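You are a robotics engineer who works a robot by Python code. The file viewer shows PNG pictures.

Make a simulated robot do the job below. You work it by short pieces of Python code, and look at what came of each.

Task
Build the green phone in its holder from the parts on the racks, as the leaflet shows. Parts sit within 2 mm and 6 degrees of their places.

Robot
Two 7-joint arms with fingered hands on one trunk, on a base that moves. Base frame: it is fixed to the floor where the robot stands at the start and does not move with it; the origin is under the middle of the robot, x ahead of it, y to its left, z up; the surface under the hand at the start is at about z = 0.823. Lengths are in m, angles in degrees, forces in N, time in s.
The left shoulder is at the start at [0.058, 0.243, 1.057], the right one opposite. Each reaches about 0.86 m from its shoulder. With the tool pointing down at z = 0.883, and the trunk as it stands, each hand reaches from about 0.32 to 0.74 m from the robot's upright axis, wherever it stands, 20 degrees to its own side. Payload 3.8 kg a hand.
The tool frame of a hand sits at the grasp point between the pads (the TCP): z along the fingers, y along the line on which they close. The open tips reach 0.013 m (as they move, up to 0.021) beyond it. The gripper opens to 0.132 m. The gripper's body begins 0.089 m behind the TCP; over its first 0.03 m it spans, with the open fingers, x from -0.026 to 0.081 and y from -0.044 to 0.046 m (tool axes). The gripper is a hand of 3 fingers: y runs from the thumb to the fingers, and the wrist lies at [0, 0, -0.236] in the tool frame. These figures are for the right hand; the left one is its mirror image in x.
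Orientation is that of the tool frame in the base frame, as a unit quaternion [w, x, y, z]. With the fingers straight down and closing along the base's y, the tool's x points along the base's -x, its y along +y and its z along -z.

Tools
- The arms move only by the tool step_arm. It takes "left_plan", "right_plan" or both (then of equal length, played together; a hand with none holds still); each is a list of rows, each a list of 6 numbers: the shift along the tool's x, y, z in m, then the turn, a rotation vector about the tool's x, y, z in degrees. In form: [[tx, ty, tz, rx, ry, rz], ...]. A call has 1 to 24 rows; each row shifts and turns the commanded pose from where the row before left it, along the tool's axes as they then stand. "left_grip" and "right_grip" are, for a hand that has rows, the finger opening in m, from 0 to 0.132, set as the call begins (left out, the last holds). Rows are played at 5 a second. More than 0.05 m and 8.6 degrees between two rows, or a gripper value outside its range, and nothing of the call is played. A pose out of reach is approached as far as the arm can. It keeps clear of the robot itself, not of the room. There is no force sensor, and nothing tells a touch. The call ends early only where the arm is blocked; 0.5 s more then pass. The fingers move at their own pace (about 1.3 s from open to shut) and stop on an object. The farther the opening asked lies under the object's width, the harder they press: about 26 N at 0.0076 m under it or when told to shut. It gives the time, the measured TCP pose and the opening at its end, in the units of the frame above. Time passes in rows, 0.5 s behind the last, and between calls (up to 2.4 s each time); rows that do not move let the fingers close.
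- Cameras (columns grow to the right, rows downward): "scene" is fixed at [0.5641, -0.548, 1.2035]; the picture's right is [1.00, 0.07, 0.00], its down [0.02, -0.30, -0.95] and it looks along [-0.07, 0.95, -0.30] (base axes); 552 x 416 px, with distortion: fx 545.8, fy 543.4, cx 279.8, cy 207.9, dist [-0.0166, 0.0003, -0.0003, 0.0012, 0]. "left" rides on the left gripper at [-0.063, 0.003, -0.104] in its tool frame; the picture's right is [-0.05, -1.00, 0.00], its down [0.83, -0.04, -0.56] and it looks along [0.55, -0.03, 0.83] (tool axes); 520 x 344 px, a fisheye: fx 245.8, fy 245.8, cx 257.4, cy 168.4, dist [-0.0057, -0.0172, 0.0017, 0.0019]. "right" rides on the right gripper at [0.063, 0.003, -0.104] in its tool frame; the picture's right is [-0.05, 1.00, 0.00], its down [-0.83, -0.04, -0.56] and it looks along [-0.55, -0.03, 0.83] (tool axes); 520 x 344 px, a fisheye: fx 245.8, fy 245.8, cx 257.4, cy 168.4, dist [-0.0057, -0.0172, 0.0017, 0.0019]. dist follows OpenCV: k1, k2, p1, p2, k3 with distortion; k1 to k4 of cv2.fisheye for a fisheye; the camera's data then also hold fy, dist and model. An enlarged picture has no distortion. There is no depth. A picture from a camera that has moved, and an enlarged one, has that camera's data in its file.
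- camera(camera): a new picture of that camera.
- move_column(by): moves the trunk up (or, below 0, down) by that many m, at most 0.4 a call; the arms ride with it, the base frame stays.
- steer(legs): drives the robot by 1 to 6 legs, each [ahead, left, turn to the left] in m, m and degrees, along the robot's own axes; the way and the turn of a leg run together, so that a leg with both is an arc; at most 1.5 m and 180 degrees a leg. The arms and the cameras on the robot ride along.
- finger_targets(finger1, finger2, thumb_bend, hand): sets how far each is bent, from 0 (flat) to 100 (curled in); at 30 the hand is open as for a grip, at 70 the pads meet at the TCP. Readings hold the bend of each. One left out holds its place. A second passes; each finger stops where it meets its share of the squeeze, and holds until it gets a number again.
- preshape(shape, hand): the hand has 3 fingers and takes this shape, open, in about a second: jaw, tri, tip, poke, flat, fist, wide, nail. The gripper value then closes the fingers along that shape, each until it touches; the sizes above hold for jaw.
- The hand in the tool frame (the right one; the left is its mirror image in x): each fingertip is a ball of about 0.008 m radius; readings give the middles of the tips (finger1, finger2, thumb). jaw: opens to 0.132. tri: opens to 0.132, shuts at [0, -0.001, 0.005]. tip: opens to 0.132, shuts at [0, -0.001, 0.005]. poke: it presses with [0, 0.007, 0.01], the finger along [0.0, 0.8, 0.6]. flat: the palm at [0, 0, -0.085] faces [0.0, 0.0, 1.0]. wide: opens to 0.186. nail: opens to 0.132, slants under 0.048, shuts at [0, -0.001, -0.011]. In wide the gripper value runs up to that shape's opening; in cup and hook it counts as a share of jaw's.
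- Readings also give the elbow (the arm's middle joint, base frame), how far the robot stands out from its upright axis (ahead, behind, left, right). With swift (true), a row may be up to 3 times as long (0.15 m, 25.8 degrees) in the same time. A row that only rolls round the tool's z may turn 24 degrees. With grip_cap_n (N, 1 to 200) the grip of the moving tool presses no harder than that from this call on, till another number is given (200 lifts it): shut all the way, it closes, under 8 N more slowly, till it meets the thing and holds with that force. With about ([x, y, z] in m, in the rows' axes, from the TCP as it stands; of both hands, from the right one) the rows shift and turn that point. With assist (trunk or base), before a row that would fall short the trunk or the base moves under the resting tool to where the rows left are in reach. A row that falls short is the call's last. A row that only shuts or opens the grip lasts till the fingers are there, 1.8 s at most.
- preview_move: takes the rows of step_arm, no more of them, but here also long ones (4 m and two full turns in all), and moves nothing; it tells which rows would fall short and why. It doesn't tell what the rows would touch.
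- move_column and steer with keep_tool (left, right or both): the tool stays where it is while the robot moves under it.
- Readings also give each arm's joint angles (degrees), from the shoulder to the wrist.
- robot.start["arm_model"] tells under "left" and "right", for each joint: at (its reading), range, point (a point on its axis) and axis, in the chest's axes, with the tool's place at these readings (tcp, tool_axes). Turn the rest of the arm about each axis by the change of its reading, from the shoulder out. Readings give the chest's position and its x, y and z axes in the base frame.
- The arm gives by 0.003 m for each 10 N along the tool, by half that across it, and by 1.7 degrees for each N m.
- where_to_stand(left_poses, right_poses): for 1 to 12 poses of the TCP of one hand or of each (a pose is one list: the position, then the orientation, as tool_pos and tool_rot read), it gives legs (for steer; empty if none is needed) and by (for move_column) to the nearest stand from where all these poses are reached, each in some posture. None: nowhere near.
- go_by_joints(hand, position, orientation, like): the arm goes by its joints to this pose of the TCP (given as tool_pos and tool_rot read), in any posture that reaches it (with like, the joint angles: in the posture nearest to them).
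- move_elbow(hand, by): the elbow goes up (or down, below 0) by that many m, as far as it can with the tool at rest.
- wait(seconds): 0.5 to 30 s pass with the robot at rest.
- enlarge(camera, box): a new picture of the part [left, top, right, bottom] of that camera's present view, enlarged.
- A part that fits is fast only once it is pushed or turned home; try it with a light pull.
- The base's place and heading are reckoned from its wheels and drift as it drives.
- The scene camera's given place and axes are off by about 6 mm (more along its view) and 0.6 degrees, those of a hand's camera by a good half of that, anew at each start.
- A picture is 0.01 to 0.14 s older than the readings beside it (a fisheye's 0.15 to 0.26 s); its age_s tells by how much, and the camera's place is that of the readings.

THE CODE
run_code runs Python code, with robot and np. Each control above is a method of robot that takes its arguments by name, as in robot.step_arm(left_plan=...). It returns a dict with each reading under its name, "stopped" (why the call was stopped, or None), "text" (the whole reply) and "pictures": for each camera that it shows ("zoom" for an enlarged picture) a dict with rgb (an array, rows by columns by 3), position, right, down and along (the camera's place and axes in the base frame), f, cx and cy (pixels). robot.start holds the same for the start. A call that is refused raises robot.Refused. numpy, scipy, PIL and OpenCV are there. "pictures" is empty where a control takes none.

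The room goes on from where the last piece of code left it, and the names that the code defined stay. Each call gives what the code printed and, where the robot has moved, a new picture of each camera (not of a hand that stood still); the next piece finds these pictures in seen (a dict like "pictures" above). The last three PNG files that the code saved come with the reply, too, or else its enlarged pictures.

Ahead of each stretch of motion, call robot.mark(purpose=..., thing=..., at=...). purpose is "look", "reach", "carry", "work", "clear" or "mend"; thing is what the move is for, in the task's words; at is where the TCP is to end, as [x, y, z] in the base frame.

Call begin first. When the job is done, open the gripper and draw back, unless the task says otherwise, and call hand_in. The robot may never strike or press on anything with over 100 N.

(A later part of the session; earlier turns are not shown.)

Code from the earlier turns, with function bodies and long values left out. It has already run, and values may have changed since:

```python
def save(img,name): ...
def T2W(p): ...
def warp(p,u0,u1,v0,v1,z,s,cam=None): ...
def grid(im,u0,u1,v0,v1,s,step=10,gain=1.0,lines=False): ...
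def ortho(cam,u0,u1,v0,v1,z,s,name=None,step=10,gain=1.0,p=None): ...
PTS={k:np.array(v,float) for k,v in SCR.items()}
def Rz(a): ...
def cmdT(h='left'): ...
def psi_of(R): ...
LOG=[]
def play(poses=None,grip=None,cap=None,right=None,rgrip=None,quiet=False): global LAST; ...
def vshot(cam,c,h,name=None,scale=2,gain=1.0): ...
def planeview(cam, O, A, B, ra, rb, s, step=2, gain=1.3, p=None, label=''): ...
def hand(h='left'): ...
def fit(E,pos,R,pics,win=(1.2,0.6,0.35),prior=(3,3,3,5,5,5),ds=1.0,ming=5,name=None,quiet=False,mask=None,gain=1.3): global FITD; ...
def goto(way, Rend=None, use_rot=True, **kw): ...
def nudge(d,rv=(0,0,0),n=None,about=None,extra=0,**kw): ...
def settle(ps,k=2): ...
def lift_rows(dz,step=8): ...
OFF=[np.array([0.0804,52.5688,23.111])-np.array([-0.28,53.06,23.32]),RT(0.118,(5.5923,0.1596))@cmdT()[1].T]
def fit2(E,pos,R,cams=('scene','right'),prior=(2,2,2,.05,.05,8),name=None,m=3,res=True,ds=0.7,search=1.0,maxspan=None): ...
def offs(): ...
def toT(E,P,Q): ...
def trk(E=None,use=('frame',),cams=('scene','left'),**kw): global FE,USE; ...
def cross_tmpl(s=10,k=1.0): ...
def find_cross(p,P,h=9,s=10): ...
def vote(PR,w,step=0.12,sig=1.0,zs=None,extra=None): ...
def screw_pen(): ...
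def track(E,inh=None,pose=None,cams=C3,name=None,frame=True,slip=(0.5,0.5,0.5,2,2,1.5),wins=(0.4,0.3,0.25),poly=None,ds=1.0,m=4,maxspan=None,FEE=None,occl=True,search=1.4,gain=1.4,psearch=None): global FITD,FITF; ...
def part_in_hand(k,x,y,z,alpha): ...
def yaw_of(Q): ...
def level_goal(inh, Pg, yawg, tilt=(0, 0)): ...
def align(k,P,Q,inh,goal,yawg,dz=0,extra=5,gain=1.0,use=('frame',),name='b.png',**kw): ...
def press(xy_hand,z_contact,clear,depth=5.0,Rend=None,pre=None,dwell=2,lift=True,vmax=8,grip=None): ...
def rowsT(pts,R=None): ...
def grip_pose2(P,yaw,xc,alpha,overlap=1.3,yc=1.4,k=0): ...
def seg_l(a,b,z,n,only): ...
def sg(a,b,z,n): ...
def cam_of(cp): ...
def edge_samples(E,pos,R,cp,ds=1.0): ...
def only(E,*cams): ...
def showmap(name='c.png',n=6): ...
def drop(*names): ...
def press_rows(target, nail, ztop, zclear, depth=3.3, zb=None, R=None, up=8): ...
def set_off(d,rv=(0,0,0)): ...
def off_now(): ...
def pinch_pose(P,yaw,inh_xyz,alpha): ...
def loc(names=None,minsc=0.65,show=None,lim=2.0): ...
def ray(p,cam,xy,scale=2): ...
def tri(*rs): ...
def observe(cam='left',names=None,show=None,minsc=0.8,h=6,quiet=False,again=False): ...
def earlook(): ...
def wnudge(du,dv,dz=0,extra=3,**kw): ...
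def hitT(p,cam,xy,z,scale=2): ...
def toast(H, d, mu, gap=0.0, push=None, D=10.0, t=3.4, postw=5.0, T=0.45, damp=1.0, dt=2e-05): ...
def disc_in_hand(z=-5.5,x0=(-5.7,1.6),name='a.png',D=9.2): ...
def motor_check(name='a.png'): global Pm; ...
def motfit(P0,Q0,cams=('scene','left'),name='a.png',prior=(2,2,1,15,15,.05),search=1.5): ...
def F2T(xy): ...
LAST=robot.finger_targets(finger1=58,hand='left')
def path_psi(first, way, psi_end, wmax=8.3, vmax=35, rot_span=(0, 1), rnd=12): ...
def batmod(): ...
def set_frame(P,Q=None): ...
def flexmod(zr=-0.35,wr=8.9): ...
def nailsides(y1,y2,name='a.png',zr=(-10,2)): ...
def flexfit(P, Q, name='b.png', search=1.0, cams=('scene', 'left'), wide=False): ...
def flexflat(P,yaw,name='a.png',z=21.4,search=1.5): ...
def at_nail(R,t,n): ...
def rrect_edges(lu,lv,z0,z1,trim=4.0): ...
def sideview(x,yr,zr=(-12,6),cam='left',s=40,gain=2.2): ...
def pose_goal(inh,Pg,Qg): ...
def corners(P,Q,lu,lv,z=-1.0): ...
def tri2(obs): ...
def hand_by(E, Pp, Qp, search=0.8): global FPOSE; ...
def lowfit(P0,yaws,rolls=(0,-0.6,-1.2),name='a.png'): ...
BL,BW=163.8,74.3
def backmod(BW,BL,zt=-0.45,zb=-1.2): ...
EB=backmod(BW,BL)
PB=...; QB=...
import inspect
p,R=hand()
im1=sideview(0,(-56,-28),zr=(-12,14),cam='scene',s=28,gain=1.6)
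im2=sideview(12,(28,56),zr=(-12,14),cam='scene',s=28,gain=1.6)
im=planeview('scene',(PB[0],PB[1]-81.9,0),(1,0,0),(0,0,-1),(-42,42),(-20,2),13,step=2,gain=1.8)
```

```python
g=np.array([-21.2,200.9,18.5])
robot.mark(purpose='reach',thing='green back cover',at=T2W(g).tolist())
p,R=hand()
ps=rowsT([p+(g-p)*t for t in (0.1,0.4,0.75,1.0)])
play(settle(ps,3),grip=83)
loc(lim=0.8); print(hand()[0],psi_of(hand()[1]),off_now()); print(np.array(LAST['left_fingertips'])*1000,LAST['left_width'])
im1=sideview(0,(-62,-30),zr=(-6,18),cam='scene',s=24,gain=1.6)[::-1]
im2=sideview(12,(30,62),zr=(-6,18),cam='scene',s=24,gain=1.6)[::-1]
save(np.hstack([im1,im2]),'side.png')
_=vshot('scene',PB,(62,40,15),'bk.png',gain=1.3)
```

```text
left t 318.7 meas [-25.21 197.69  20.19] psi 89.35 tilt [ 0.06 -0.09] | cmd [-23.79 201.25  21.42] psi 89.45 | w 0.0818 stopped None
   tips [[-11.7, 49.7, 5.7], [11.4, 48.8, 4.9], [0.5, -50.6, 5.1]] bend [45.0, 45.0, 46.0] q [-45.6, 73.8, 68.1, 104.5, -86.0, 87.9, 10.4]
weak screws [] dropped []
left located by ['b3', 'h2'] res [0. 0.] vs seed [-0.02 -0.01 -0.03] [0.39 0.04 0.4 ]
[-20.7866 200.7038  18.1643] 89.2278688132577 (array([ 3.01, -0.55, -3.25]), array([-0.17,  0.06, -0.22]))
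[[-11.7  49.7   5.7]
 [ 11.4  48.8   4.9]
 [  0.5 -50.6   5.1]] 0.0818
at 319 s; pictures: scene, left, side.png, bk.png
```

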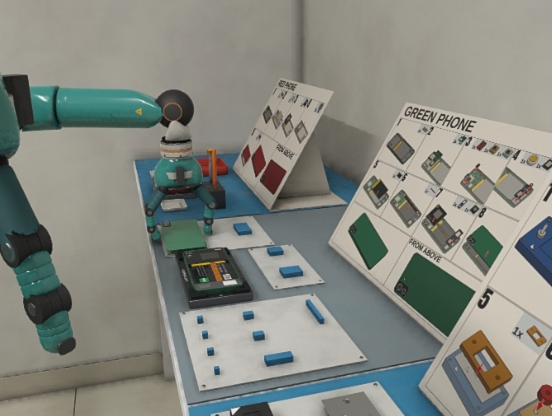

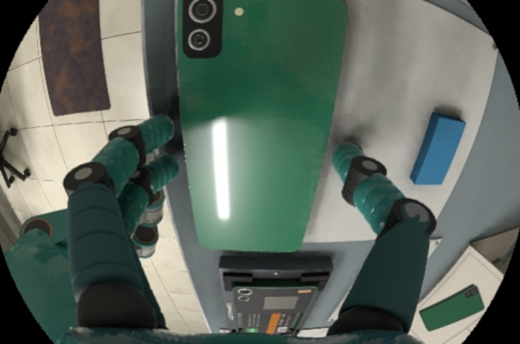

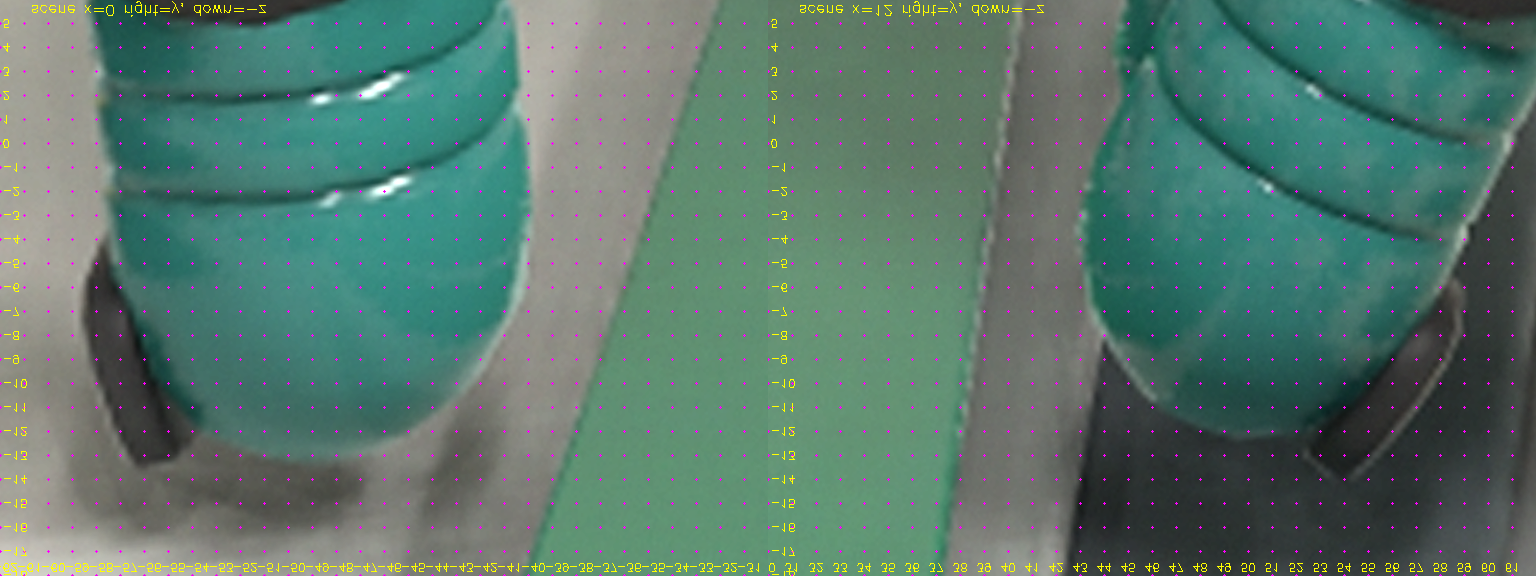

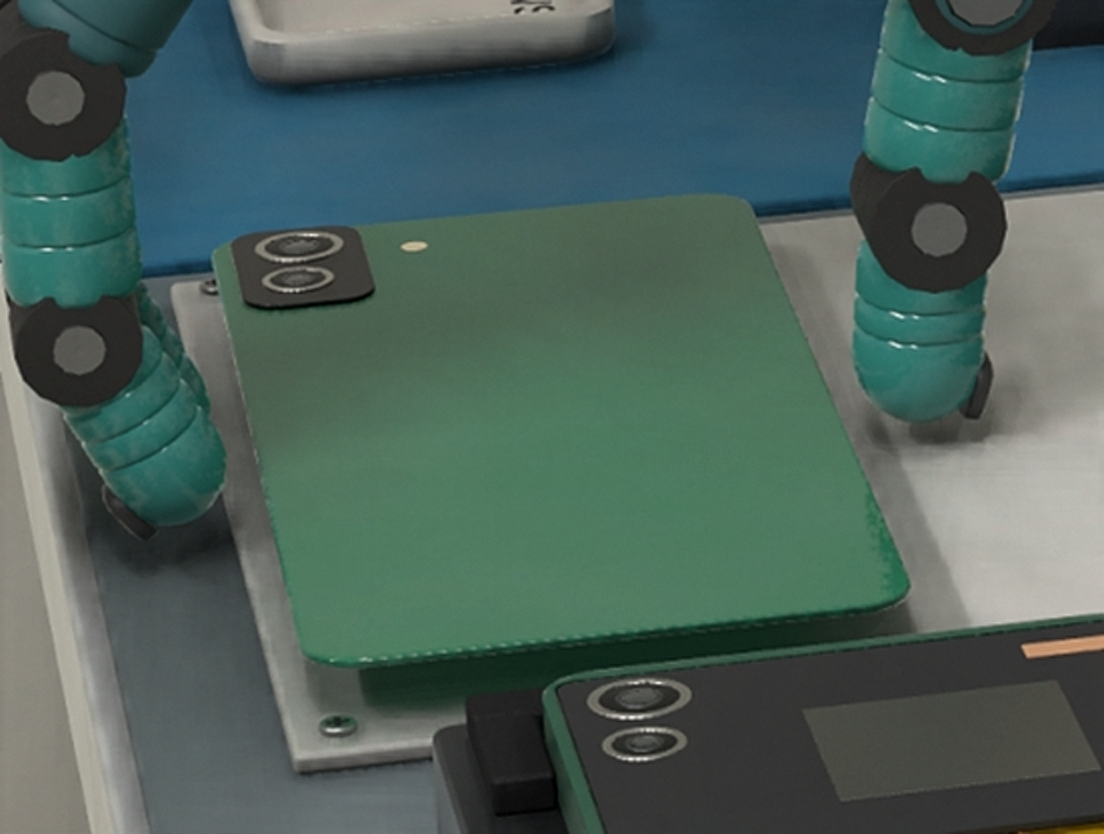

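```python
c,Rc=cmdT()
play([(c,Rc)],grip=67,cap=7)
loc(lim=0.8); print(hand()[0],psi_of(hand()[1]),off_now()); print(np.array(LAST['left_fingertips'])*1000,LAST['left_width'])
im1=sideview(0,(-58,-26),zr=(-6,18),cam='scene',s=24,gain=1.6)[::-1]
im2=sideview(12,(28,60),zr=(-6,18),cam='scene',s=24,gain=1.6)[::-1]
save(np.hstack([im1,im2]),'side.png')
_=vshot('scene',PB,(62,40,15),'bk.png',gain=1.3)
PB1,QB1,_=fit2(EB,PB,QB,cams=('scene','left'),maxspan=60); print(PB1,yaw_of(QB1))
```

```text
left t 320.0 meas [-24.88 198.    20.59] psi 89.35 tilt [ 0.06 -0.09] | cmd [-23.79 201.25  21.42] psi 89.45 | w 0.0706 stopped None
   tips [[-12.4, 41.7, 5.5], [11.2, 40.6, 2.0], [-0.1, -45.2, 3.5]] bend [49.0, 50.0, 49.0] q [-45.6, 73.8, 68.2, 104.5, -86.0, 88.0, 10.3]
weak screws [] dropped []
left located by ['b3', 'h2'] res [0. 0.] vs seed [ 0.01 -0.01 -0.02] [ 0.05  0.31 -0.39]
[-20.7047 200.6504  18.6654] 89.21471663344856 (array([ 3.09, -0.6 , -2.75]), array([-0.18,  0.03, -0.24]))
[[-12.4  41.7   5.5]
 [ 11.2  40.6   2. ]
 [ -0.1 -45.2   3.5]] 0.0706
fit [-21.39 199.56  13.71] yaw -0.39 tilt [-0.1   0.28] [('scene', 53, 19), ('scene', 39, 26), ('scene', 45, 32), ('scene', 95, 64), ('scene', 53, 28), ('scene', 78, 37), ('left', 106, 105), ('left', 62, 50), ('left', 58, 46), ('left', 107, 101), ('left', 68, 34), ('left', 65, 65)]
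[-21.3928 199.5589  13.7137] -0.39266082825858184
at 320 s; pictures: scene, left, side.png, bk.png
```

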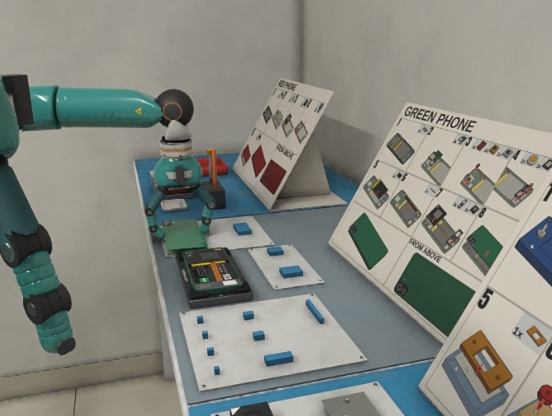

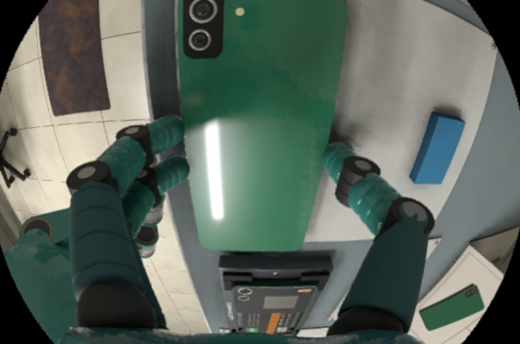

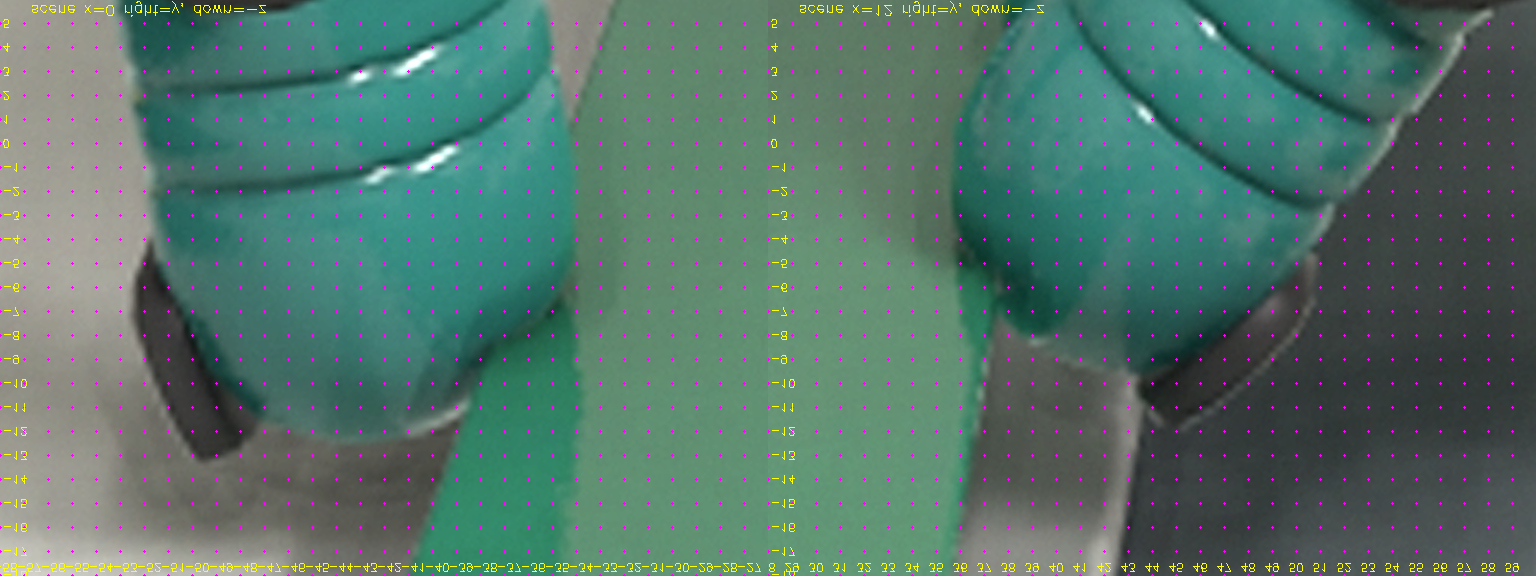

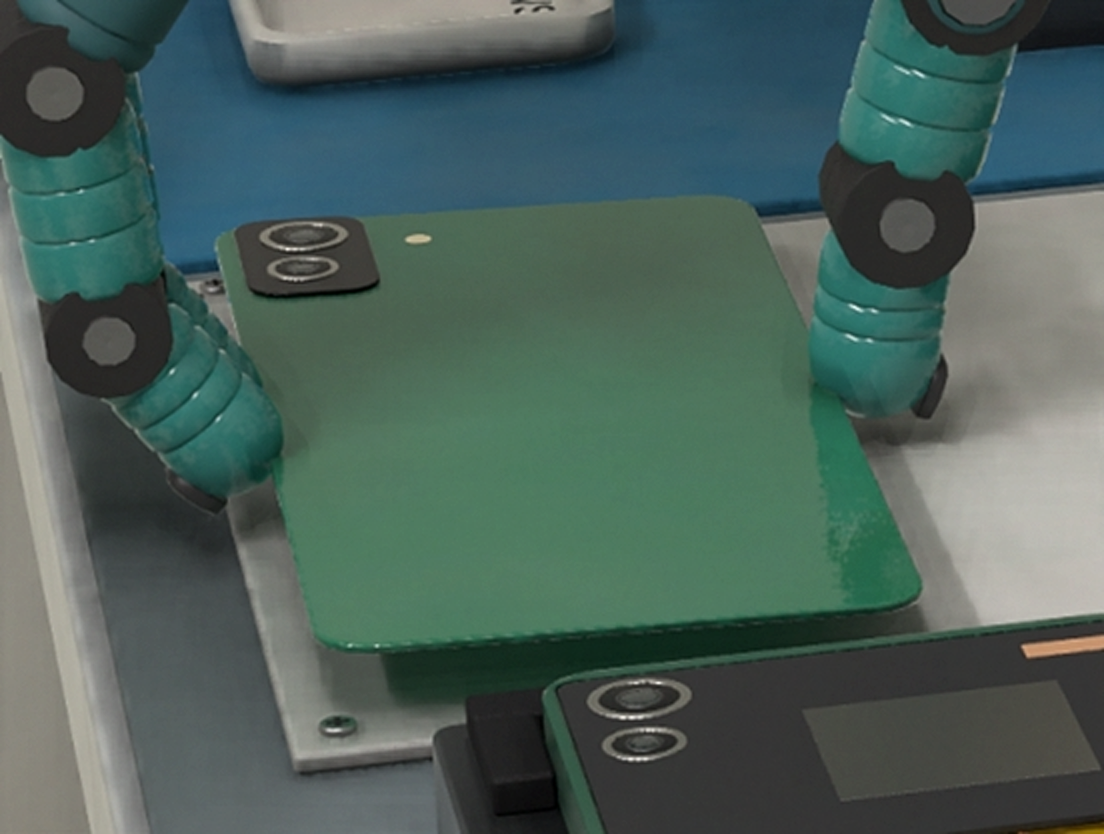

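```python
robot.mark(purpose='carry',thing='green back cover',at=T2W(np.array([0.5,0.5,30.0])).tolist())
play(settle(lift_rows(20,8),2))
loc(lim=0.8); print(hand()[0],psi_of(hand()[1]),off_now()); print(np.array(LAST['left_fingertips'])*1000,LAST['left_width'])
_=vshot('scene',PB+[0,0,20],(62,70,18),'bk.png',gain=1.3)
im1=sideview(0,(-58,-26),zr=(-6,18),cam='scene',s=24,gain=1.6)[::-1]
im2=sideview(12,(28,60),zr=(-6,18),cam='scene',s=24,gain=1.6)[::-1]
save(np.hstack([im1,im2]),'side.png')
```

```text
left t 321.4 meas [-26.08 197.38  39.69] psi 89.35 tilt [ 0.06 -0.09] | cmd [-23.79 201.25  41.42] psi 89.45 | w 0.0673 stopped None
   tips [[-11.7, 40.4, 3.3], [11.2, 40.6, 2.0], [0.1, -42.8, 1.3]] bend [50.0, 51.0, 46.0] q [-46.1, 73.8, 71.8, 104.3, -84.9, 91.1, 10.3]
weak screws [] dropped []
left located by ['b3', 'h2'] res [0. 0.] vs seed [0.02 0.06 0.06] [-0.91 -0.3   0.23]
[-21.7476 200.6912  38.3257] 89.23035167747923 (array([ 2.05, -0.56, -3.09]), array([-0.2 ,  0.11, -0.22]))
[[-11.7  40.4   3.3]
 [ 11.2  40.6   2. ]
 [  0.1 -42.8   1.3]] 0.0673
at 321 s; pictures: scene, left, bk.png, side.png
```

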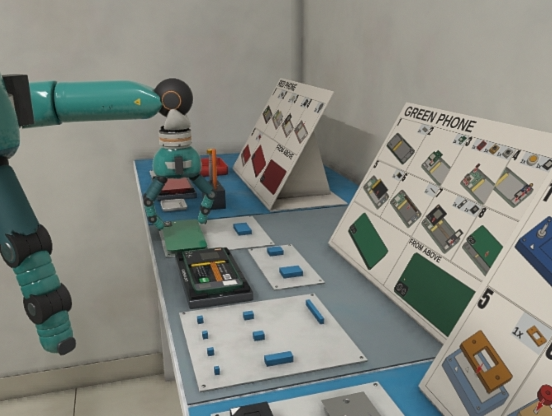

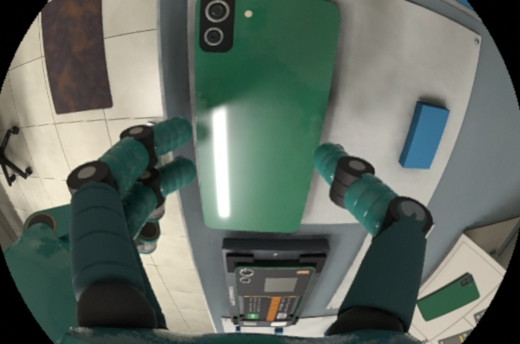

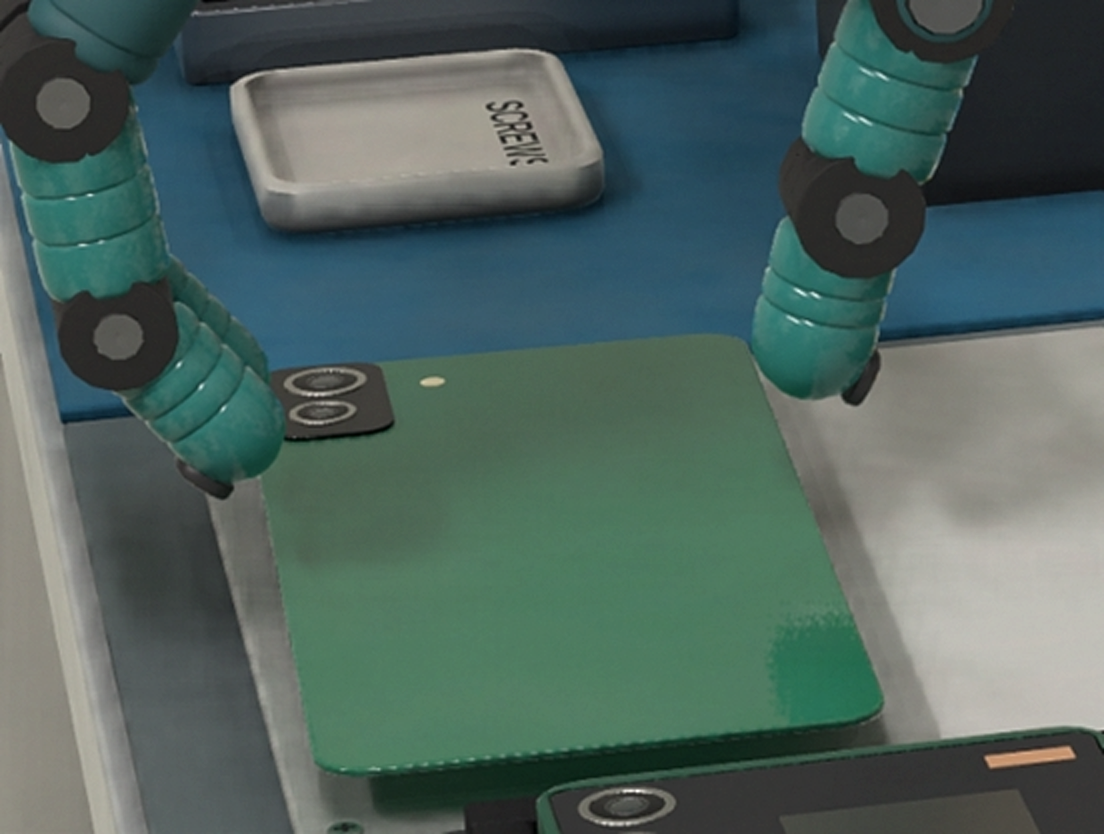

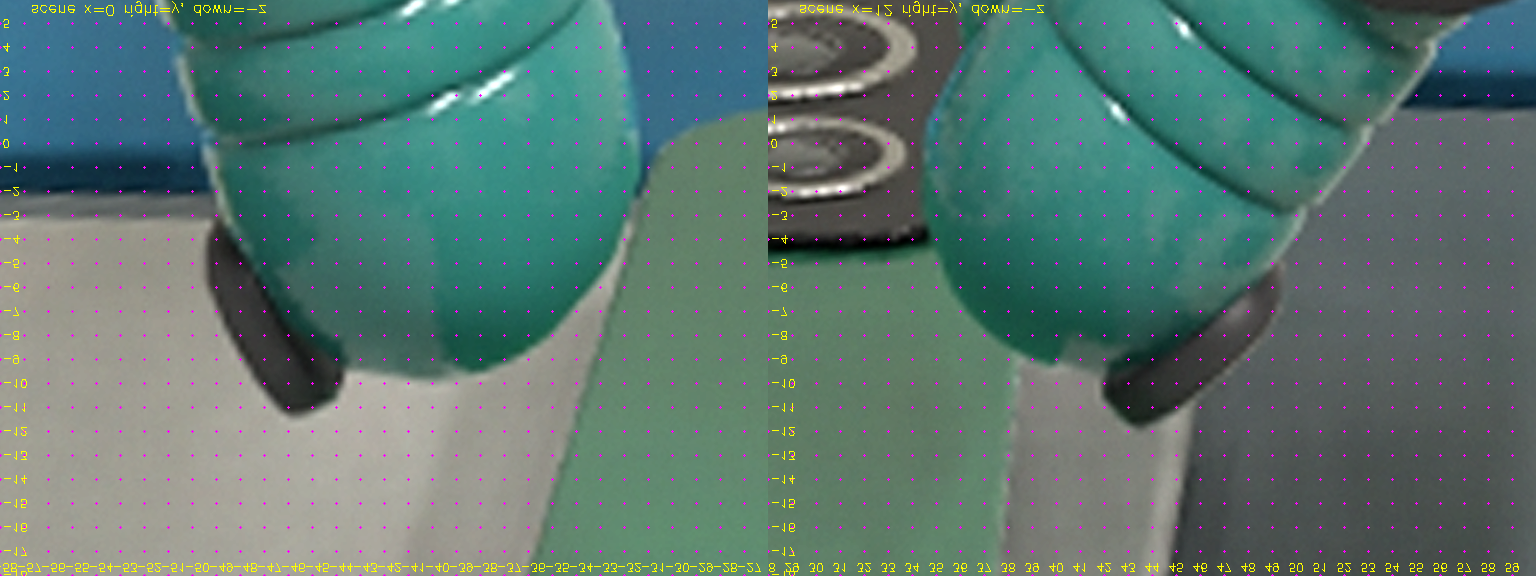

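```python
PB1,QB1,_=fit2(EB,PB+[0.5,0,0],QB,cams=('scene','left'),maxspan=60,search=2.0); print(PB1,yaw_of(QB1))
PB2,QB2,_=fit2(EB,PB1,QB1,cams=('scene','left'),maxspan=60,search=0); print(PB2,yaw_of(QB2))
im=ortho('left',-70,25,110,290,13.3,5,None,10,1.2)
def drawpoly(im,P,Q,u0,u1,v0,v1,s): pass
# close look at the near edge's thickness from the left camera and from the scene camera
im1=planeview('scene',PB2+QB2@[0,-BL/2,0]-[0,0,PB2[2]],QB2[:,0],(0,0,-1),(-10,10),(-17,-8),40,step=1,gain=1.6)
save(im1,'edge.png')
```

```text
fit [-21.05 199.64  13.42] yaw -1.44 tilt [-0.2  -0.49] [('scene', 101, 81), ('scene', 78, 31), ('scene', 52, 28), ('scene', 89, 35), ('scene', 19, 1), ('scene', 83, 70), ('left', 106, 92), ('left', 75, 72), ('left', 28, 17), ('left', 107, 83), ('left', 43, 18), ('left', 0, 0)]
[-21.0472 199.6437  13.4225] -1.4422349200033904
fit [-20.84 199.61  13.43] yaw -1.54 tilt [-0.16 -0.5 ] [('scene', 89, 34), ('scene', 45, 31), ('scene', 62, 50), ('scene', 90, 86), ('scene', 81, 71), ('scene', 88, 38), ('left', 106, 56), ('left', 77, 53), ('left', 67, 47), ('left', 107, 107), ('left', 61, 58), ('left', 65, 62)]
[-20.8401 199.6096  13.4295] -1.543280368356311
at 321 s; pictures: edge.png
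```

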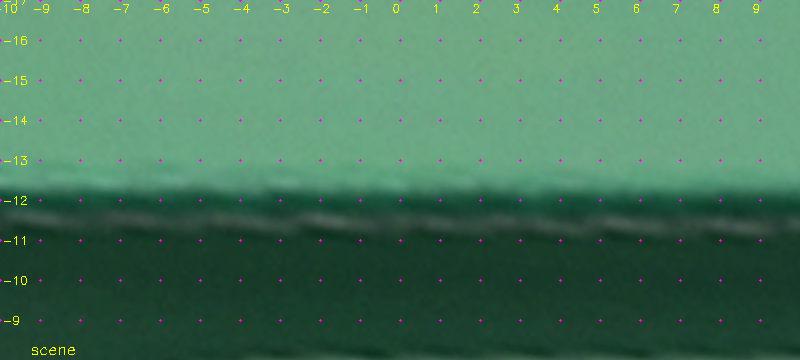

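```python
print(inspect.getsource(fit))
PB2,QB2,_=fit2(EB,np.array([-20.85,199.6,13.3]),Rz(-1.5),cams=('scene','left'),maxspan=60,search=0,prior=(2,2,.3,.002,.002,8)); print(PB2,yaw_of(QB2))
def outl(cam,P,Q,u0,u1,v0,v1,z,s,gain=1.3,polys=None):
    p,im=ortho(cam,u0,u1,v0,v1,z,s)
    return p,im
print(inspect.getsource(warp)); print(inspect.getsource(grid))
```

```text
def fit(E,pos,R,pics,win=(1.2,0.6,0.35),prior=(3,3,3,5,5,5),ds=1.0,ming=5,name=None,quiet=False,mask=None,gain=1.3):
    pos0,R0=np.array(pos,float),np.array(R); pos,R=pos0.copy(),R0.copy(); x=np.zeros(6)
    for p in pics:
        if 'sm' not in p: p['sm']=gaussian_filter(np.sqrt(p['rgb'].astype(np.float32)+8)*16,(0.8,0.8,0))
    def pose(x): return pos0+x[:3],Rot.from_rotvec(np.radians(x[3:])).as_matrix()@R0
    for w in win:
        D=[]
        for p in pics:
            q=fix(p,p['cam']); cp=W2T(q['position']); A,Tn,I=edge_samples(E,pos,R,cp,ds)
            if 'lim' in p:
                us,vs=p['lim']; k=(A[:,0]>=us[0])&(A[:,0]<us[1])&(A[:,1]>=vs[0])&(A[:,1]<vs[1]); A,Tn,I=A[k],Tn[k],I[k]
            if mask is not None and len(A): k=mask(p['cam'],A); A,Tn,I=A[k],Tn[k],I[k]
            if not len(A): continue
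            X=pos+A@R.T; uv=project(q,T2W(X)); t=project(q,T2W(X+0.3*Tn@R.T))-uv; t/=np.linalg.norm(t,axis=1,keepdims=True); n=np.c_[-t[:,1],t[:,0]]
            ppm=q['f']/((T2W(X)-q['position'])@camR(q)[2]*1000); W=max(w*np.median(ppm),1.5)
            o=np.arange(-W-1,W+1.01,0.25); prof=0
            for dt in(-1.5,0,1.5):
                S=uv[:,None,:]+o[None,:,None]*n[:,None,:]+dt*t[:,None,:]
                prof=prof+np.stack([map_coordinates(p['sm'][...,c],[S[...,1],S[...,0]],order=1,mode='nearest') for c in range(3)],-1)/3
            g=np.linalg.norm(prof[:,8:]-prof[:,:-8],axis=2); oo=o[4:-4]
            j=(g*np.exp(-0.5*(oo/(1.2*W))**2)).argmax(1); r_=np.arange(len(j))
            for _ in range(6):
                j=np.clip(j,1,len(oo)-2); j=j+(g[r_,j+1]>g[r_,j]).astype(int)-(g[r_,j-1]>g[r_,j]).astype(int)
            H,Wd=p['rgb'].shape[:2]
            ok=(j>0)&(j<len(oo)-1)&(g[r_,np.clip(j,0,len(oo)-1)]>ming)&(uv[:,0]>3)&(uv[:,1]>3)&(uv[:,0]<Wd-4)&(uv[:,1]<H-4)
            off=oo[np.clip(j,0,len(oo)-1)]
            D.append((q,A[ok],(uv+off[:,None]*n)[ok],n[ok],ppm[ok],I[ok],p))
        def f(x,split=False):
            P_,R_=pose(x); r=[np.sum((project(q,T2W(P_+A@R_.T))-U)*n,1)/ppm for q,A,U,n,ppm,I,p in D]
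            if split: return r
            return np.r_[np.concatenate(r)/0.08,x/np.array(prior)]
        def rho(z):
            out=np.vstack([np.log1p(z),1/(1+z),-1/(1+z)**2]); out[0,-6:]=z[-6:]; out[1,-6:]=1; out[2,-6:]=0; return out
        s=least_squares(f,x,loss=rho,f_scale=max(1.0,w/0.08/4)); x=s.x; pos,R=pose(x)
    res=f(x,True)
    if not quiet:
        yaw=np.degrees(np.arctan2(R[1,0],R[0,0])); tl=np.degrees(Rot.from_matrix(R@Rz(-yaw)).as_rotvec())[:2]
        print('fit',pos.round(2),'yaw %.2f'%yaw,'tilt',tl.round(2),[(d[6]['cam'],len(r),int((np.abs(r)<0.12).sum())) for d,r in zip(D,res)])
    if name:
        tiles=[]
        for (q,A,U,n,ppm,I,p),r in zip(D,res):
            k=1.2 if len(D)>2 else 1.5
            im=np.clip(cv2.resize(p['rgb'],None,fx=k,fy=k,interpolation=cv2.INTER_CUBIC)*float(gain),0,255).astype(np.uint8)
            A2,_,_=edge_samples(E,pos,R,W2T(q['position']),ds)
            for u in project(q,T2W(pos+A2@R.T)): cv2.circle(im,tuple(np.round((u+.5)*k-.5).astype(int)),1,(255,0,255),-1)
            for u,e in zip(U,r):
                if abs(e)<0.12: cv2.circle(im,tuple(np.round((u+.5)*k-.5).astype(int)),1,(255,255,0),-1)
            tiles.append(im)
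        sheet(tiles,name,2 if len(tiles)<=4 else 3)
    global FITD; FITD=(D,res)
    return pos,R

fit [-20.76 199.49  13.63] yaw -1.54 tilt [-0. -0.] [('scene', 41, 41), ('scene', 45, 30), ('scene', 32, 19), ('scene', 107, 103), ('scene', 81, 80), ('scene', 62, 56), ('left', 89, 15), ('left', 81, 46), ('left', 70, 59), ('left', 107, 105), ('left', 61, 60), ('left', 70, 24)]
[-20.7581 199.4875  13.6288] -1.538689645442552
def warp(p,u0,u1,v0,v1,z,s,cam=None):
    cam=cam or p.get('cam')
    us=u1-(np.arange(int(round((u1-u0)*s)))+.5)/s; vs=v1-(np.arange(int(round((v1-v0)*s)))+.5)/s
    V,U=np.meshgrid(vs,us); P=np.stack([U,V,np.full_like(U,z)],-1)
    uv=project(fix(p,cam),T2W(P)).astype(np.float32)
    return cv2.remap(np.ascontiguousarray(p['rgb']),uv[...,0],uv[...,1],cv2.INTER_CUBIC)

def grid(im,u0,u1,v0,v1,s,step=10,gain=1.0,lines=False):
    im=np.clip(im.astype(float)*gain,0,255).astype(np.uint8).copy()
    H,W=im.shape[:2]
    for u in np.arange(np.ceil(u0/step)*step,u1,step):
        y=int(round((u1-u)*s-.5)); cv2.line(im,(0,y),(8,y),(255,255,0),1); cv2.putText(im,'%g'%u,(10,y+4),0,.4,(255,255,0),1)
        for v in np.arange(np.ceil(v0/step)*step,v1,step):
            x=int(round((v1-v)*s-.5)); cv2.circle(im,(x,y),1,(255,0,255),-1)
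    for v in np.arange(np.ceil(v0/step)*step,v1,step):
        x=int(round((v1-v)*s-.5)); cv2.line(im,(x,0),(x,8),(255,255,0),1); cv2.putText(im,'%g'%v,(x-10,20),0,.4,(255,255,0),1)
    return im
at 321 s; pictures: 4829_zoom.png, 4830_zoom.png, 4831_zoom.png
```

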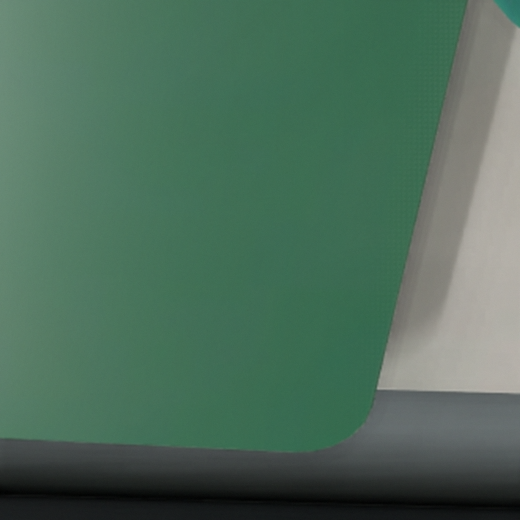

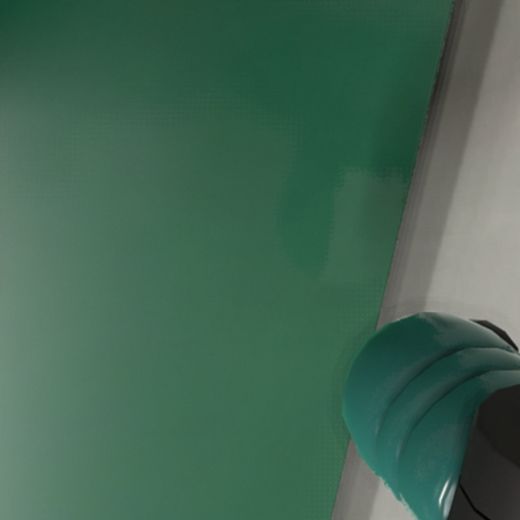

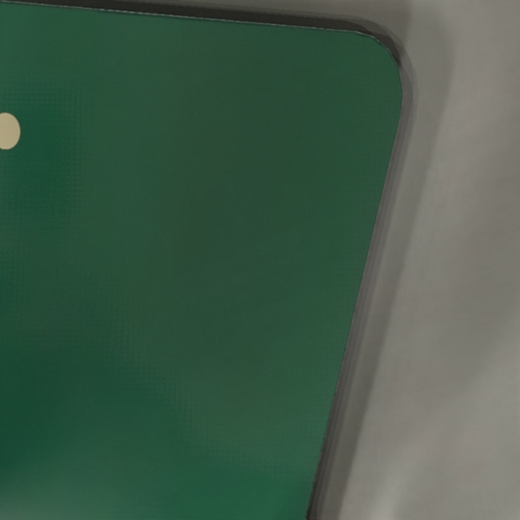

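```python
PB,QB=np.array([-20.8,199.55,13.3]),Rz(-1.54)
g=np.array([-21.7,200.6,19.2])
robot.mark(purpose='mend',thing='green back cover',at=T2W(g).tolist())
p,R=hand(); Rg=Rz(88.46-psi_of(R))@R
OFF[0]=np.array([2.8,-0.55,-3.2])
ps=goto([g],Rg,n=4)
play(settle(ps,3),grip=62,cap=200)
loc(lim=0.8); print(hand()[0],psi_of(hand()[1]),off_now()); print(np.array(LAST['left_fingertips'])*1000,LAST['left_width'])
def sides(y0=-52,y1=24,zr=(-10,12),name='side.png',gain=1.6):
    im1=sideview(0,(y0,y0+28),zr=zr,cam='scene',s=27,gain=gain)
    im2=sideview(12,(y1,y1+28),zr=zr,cam='scene',s=27,gain=gain)
    save(np.hstack([im1,im2]),name)
def sideup(x,yr,zr,cam='scene',s=27,gain=1.6):
    p,R=hand(); ex,ey,ez=R.T
    return planeview(cam,p+ex*x,-ey,ez,(-yr[1],-yr[0]),zr,s,step=1,gain=gain,label='x=%g right=-y, down=z'%x)
def sides(y=38,zr=(-10,12),name='side.png',gain=1.6,h=13):
    save(np.hstack([sideup(12,(y-h,y+h),zr,gain=gain),sideup(0,(-y-h,-y+h),zr,gain=gain)]),name)
sides()
_=vshot('scene',PB,(62,40,15),'bk.png',gain=1.3)
```

```text
left t 323.3 meas [-27.02 196.88  21.69] psi 88.85 tilt [0.09 0.06] | cmd [-24.5  201.15  22.4 ] psi 88.68 | w 0.0619 stopped None
   tips [[-11.5, 39.7, -2.2], [11.6, 40.2, -2.4], [0.7, -40.7, -3.7]] bend [52.0, 52.0, 42.0] q [-46.3, 73.9, 68.2, 104.6, -85.8, 87.6, 9.9]
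weak screws [] dropped []
left located by ['b3', 'h2'] res [0. 0.] vs seed [ 0.07 -0.03  0.17] [-0.03 -0.19 -0.66]
[-21.702  200.9914  19.73  ] 88.61442917949923 (array([ 2.8 , -0.16, -2.67]), array([-0.28,  0.18, -0.07]))
[[-11.5  39.7  -2.2]
 [ 11.6  40.2  -2.4]
 [  0.7 -40.7  -3.7]] 0.0619
at 323 s; pictures: scene, left, side.png, bk.png
```

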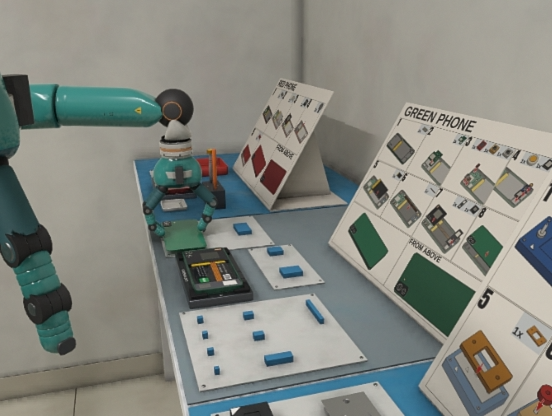

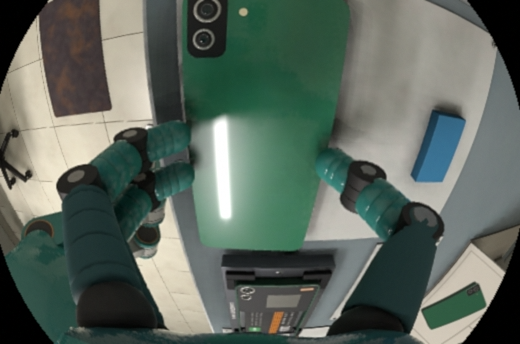

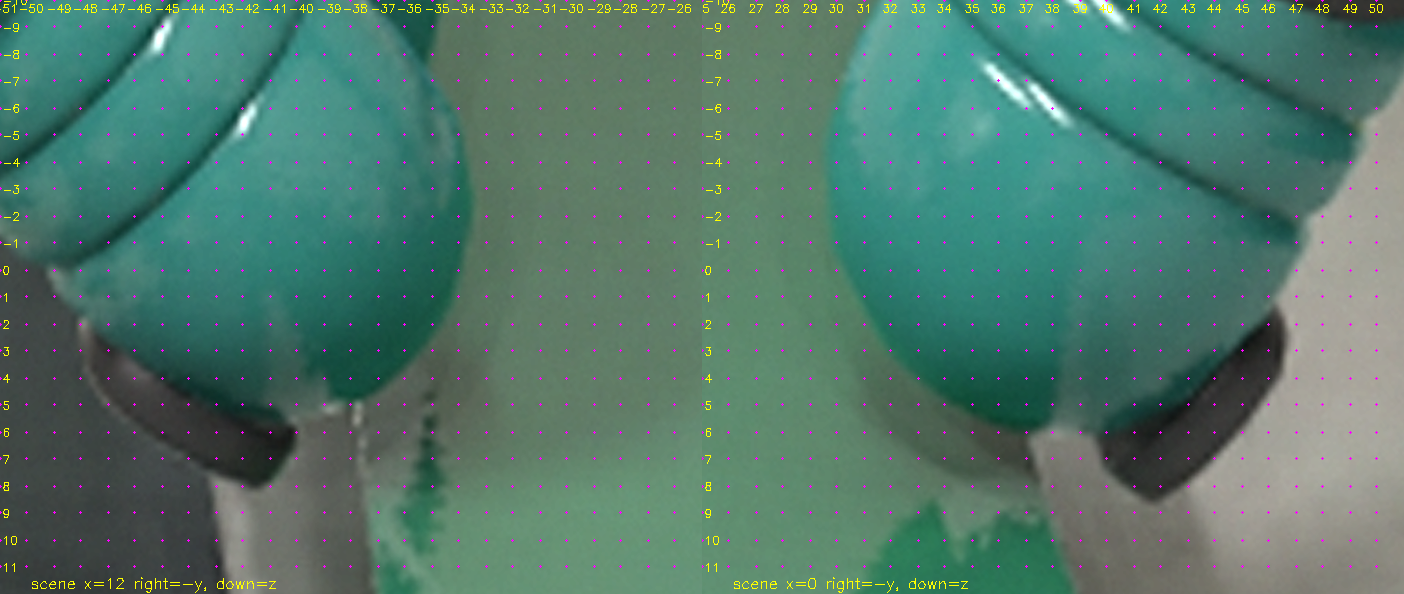

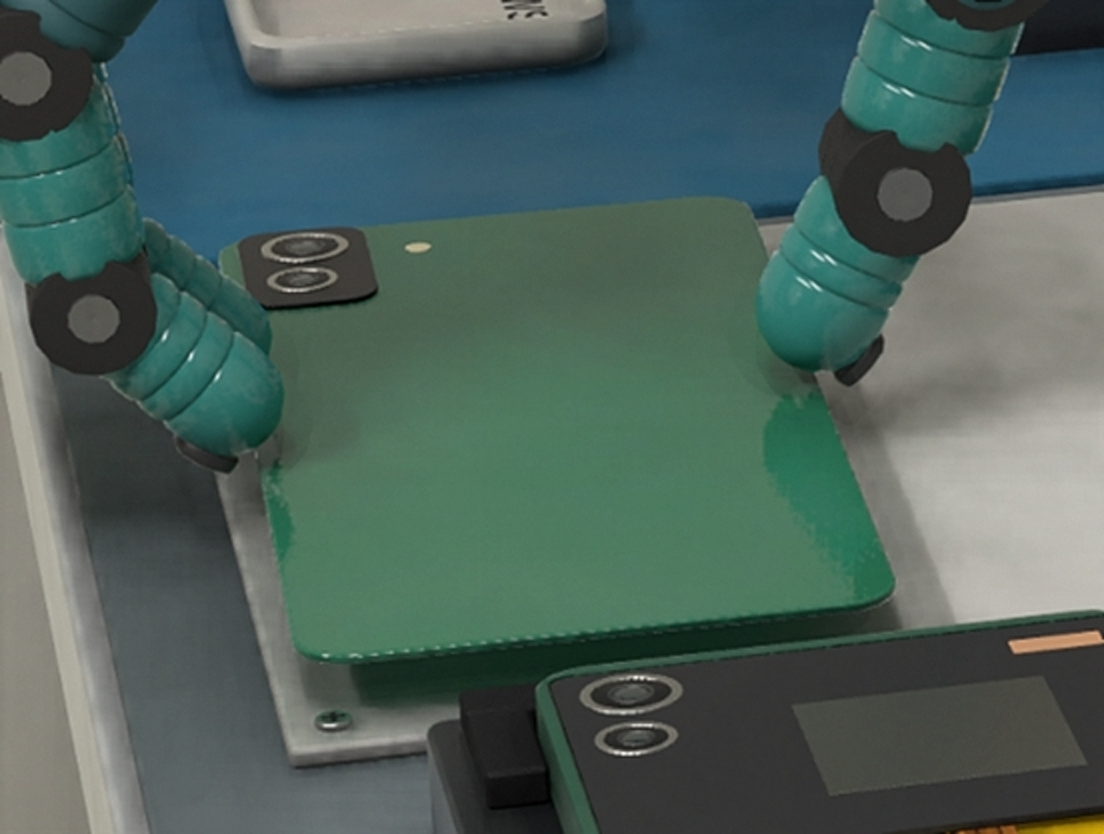

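```python
nudge((0,0,-7.0),n=3,extra=3)
keepOFF=[OFF[0].copy(),OFF[1].copy()]
OFF[0]=OFF[0]+[0,0,2.5]
loc(lim=0.8); print(hand()[0],psi_of(hand()[1]),off_now()); print(np.array(LAST['left_fingertips'])*1000,LAST['left_width'])
sides()
_=vshot('scene',PB,(62,40,15),'bk.png',gain=1.3)
```

```text
left t 324.6 meas [-26.99 198.36  19.19] psi 88.69 tilt [ 0.19 -0.29] | cmd [-24.5  201.15  15.4 ] psi 88.68 | w 0.062 stopped None
   tips [[-11.5, 38.1, -1.6], [11.7, 38.7, -0.8], [0.7, -40.7, -3.7]] bend [52.0, 52.0, 42.0] q [-46.0, 73.8, 67.6, 104.6, -86.1, 86.9, 9.9]
weak screws [('b3', [-2.61, -1.09])] dropped ['b3']
left located by ['h2'] res [0.] vs seed [ 0.08 -0.04  0.01] [ 0.59  1.2  -0.53]
[-21.007  200.1584  16.4319] 88.64610095272177 (array([ 3.49, -0.99,  1.03]), array([-0.36,  0.15, -0.03]))
[[-11.5  38.1  -1.6]
 [ 11.7  38.7  -0.8]
 [  0.7 -40.7  -3.7]] 0.062
at 325 s; pictures: scene, side.png, bk.png
```

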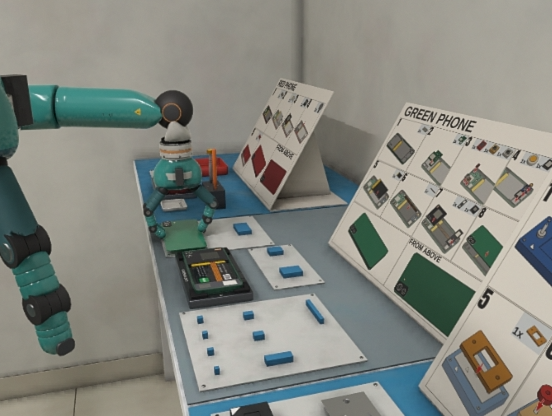

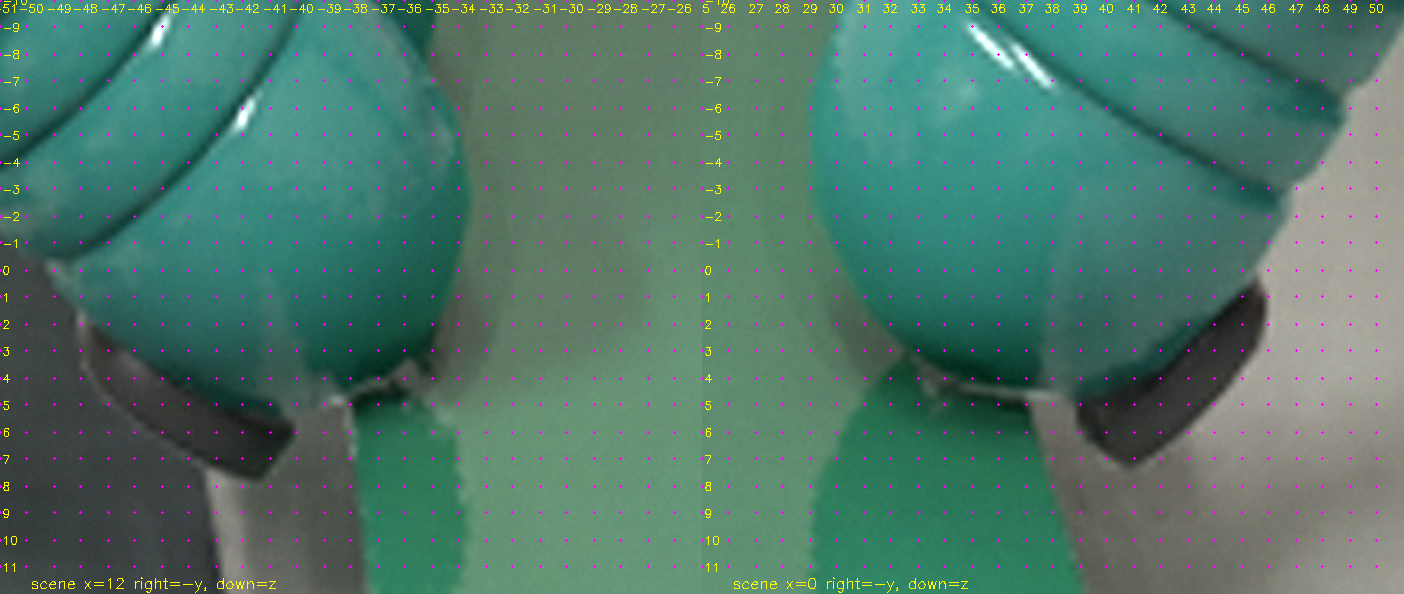

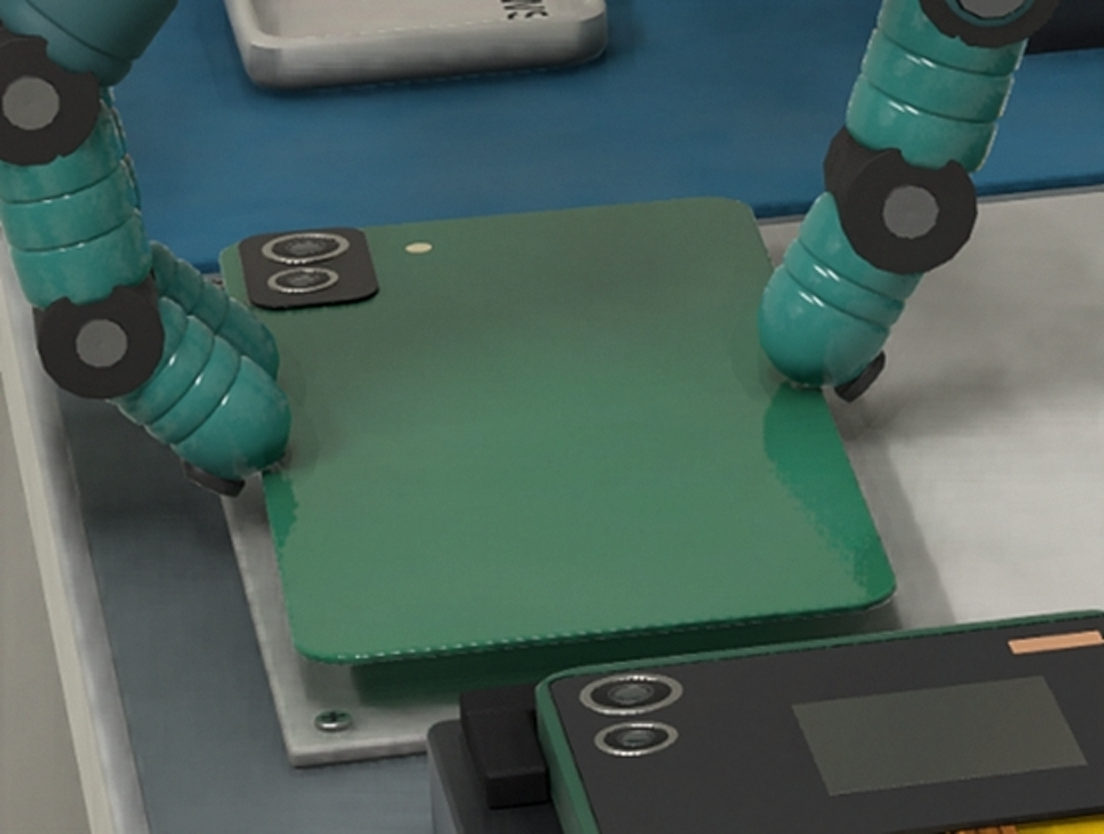

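```python
c,Rc=cmdT()
play([(c,Rc)],grip=52,cap=10)
OFF[0]=OFF[0]+[0,0,-1.2]
loc(lim=0.8); print(hand()[0],psi_of(hand()[1]),off_now()); print(np.array(LAST['left_fingertips'])*1000,LAST['left_width'])
sides()
_=vshot('scene',PB,(62,40,15),'bk.png',gain=1.3)
```

```text
left t 325.3 meas [-25.8  197.27  18.09] psi 88.69 tilt [0.25 0.03] | cmd [-24.5  201.15  15.4 ] psi 88.68 | w 0.0595 stopped None
   tips [[-12.7, 37.0, -3.1], [12.1, 37.2, -3.6], [0.2, -38.2, -4.1]] bend [54.0, 54.0, 42.0] q [-46.0, 74.0, 67.4, 104.5, -86.0, 86.9, 9.8]
weak screws [] dropped []
left located by ['b3', 'h2'] res [0.01 0.  ] vs seed [-0.12 -0.05 -0.18] [ 0.2   0.04 -1.31]
[-20.7077 201.0705  16.2154] 88.52737625724254 (array([ 3.79, -0.08,  0.82]), array([-0.24,  0.01, -0.15]))
[[-12.7  37.   -3.1]
 [ 12.1  37.2  -3.6]
 [  0.2 -38.2  -4.1]] 0.0595
at 325 s; pictures: scene, side.png, bk.png
```

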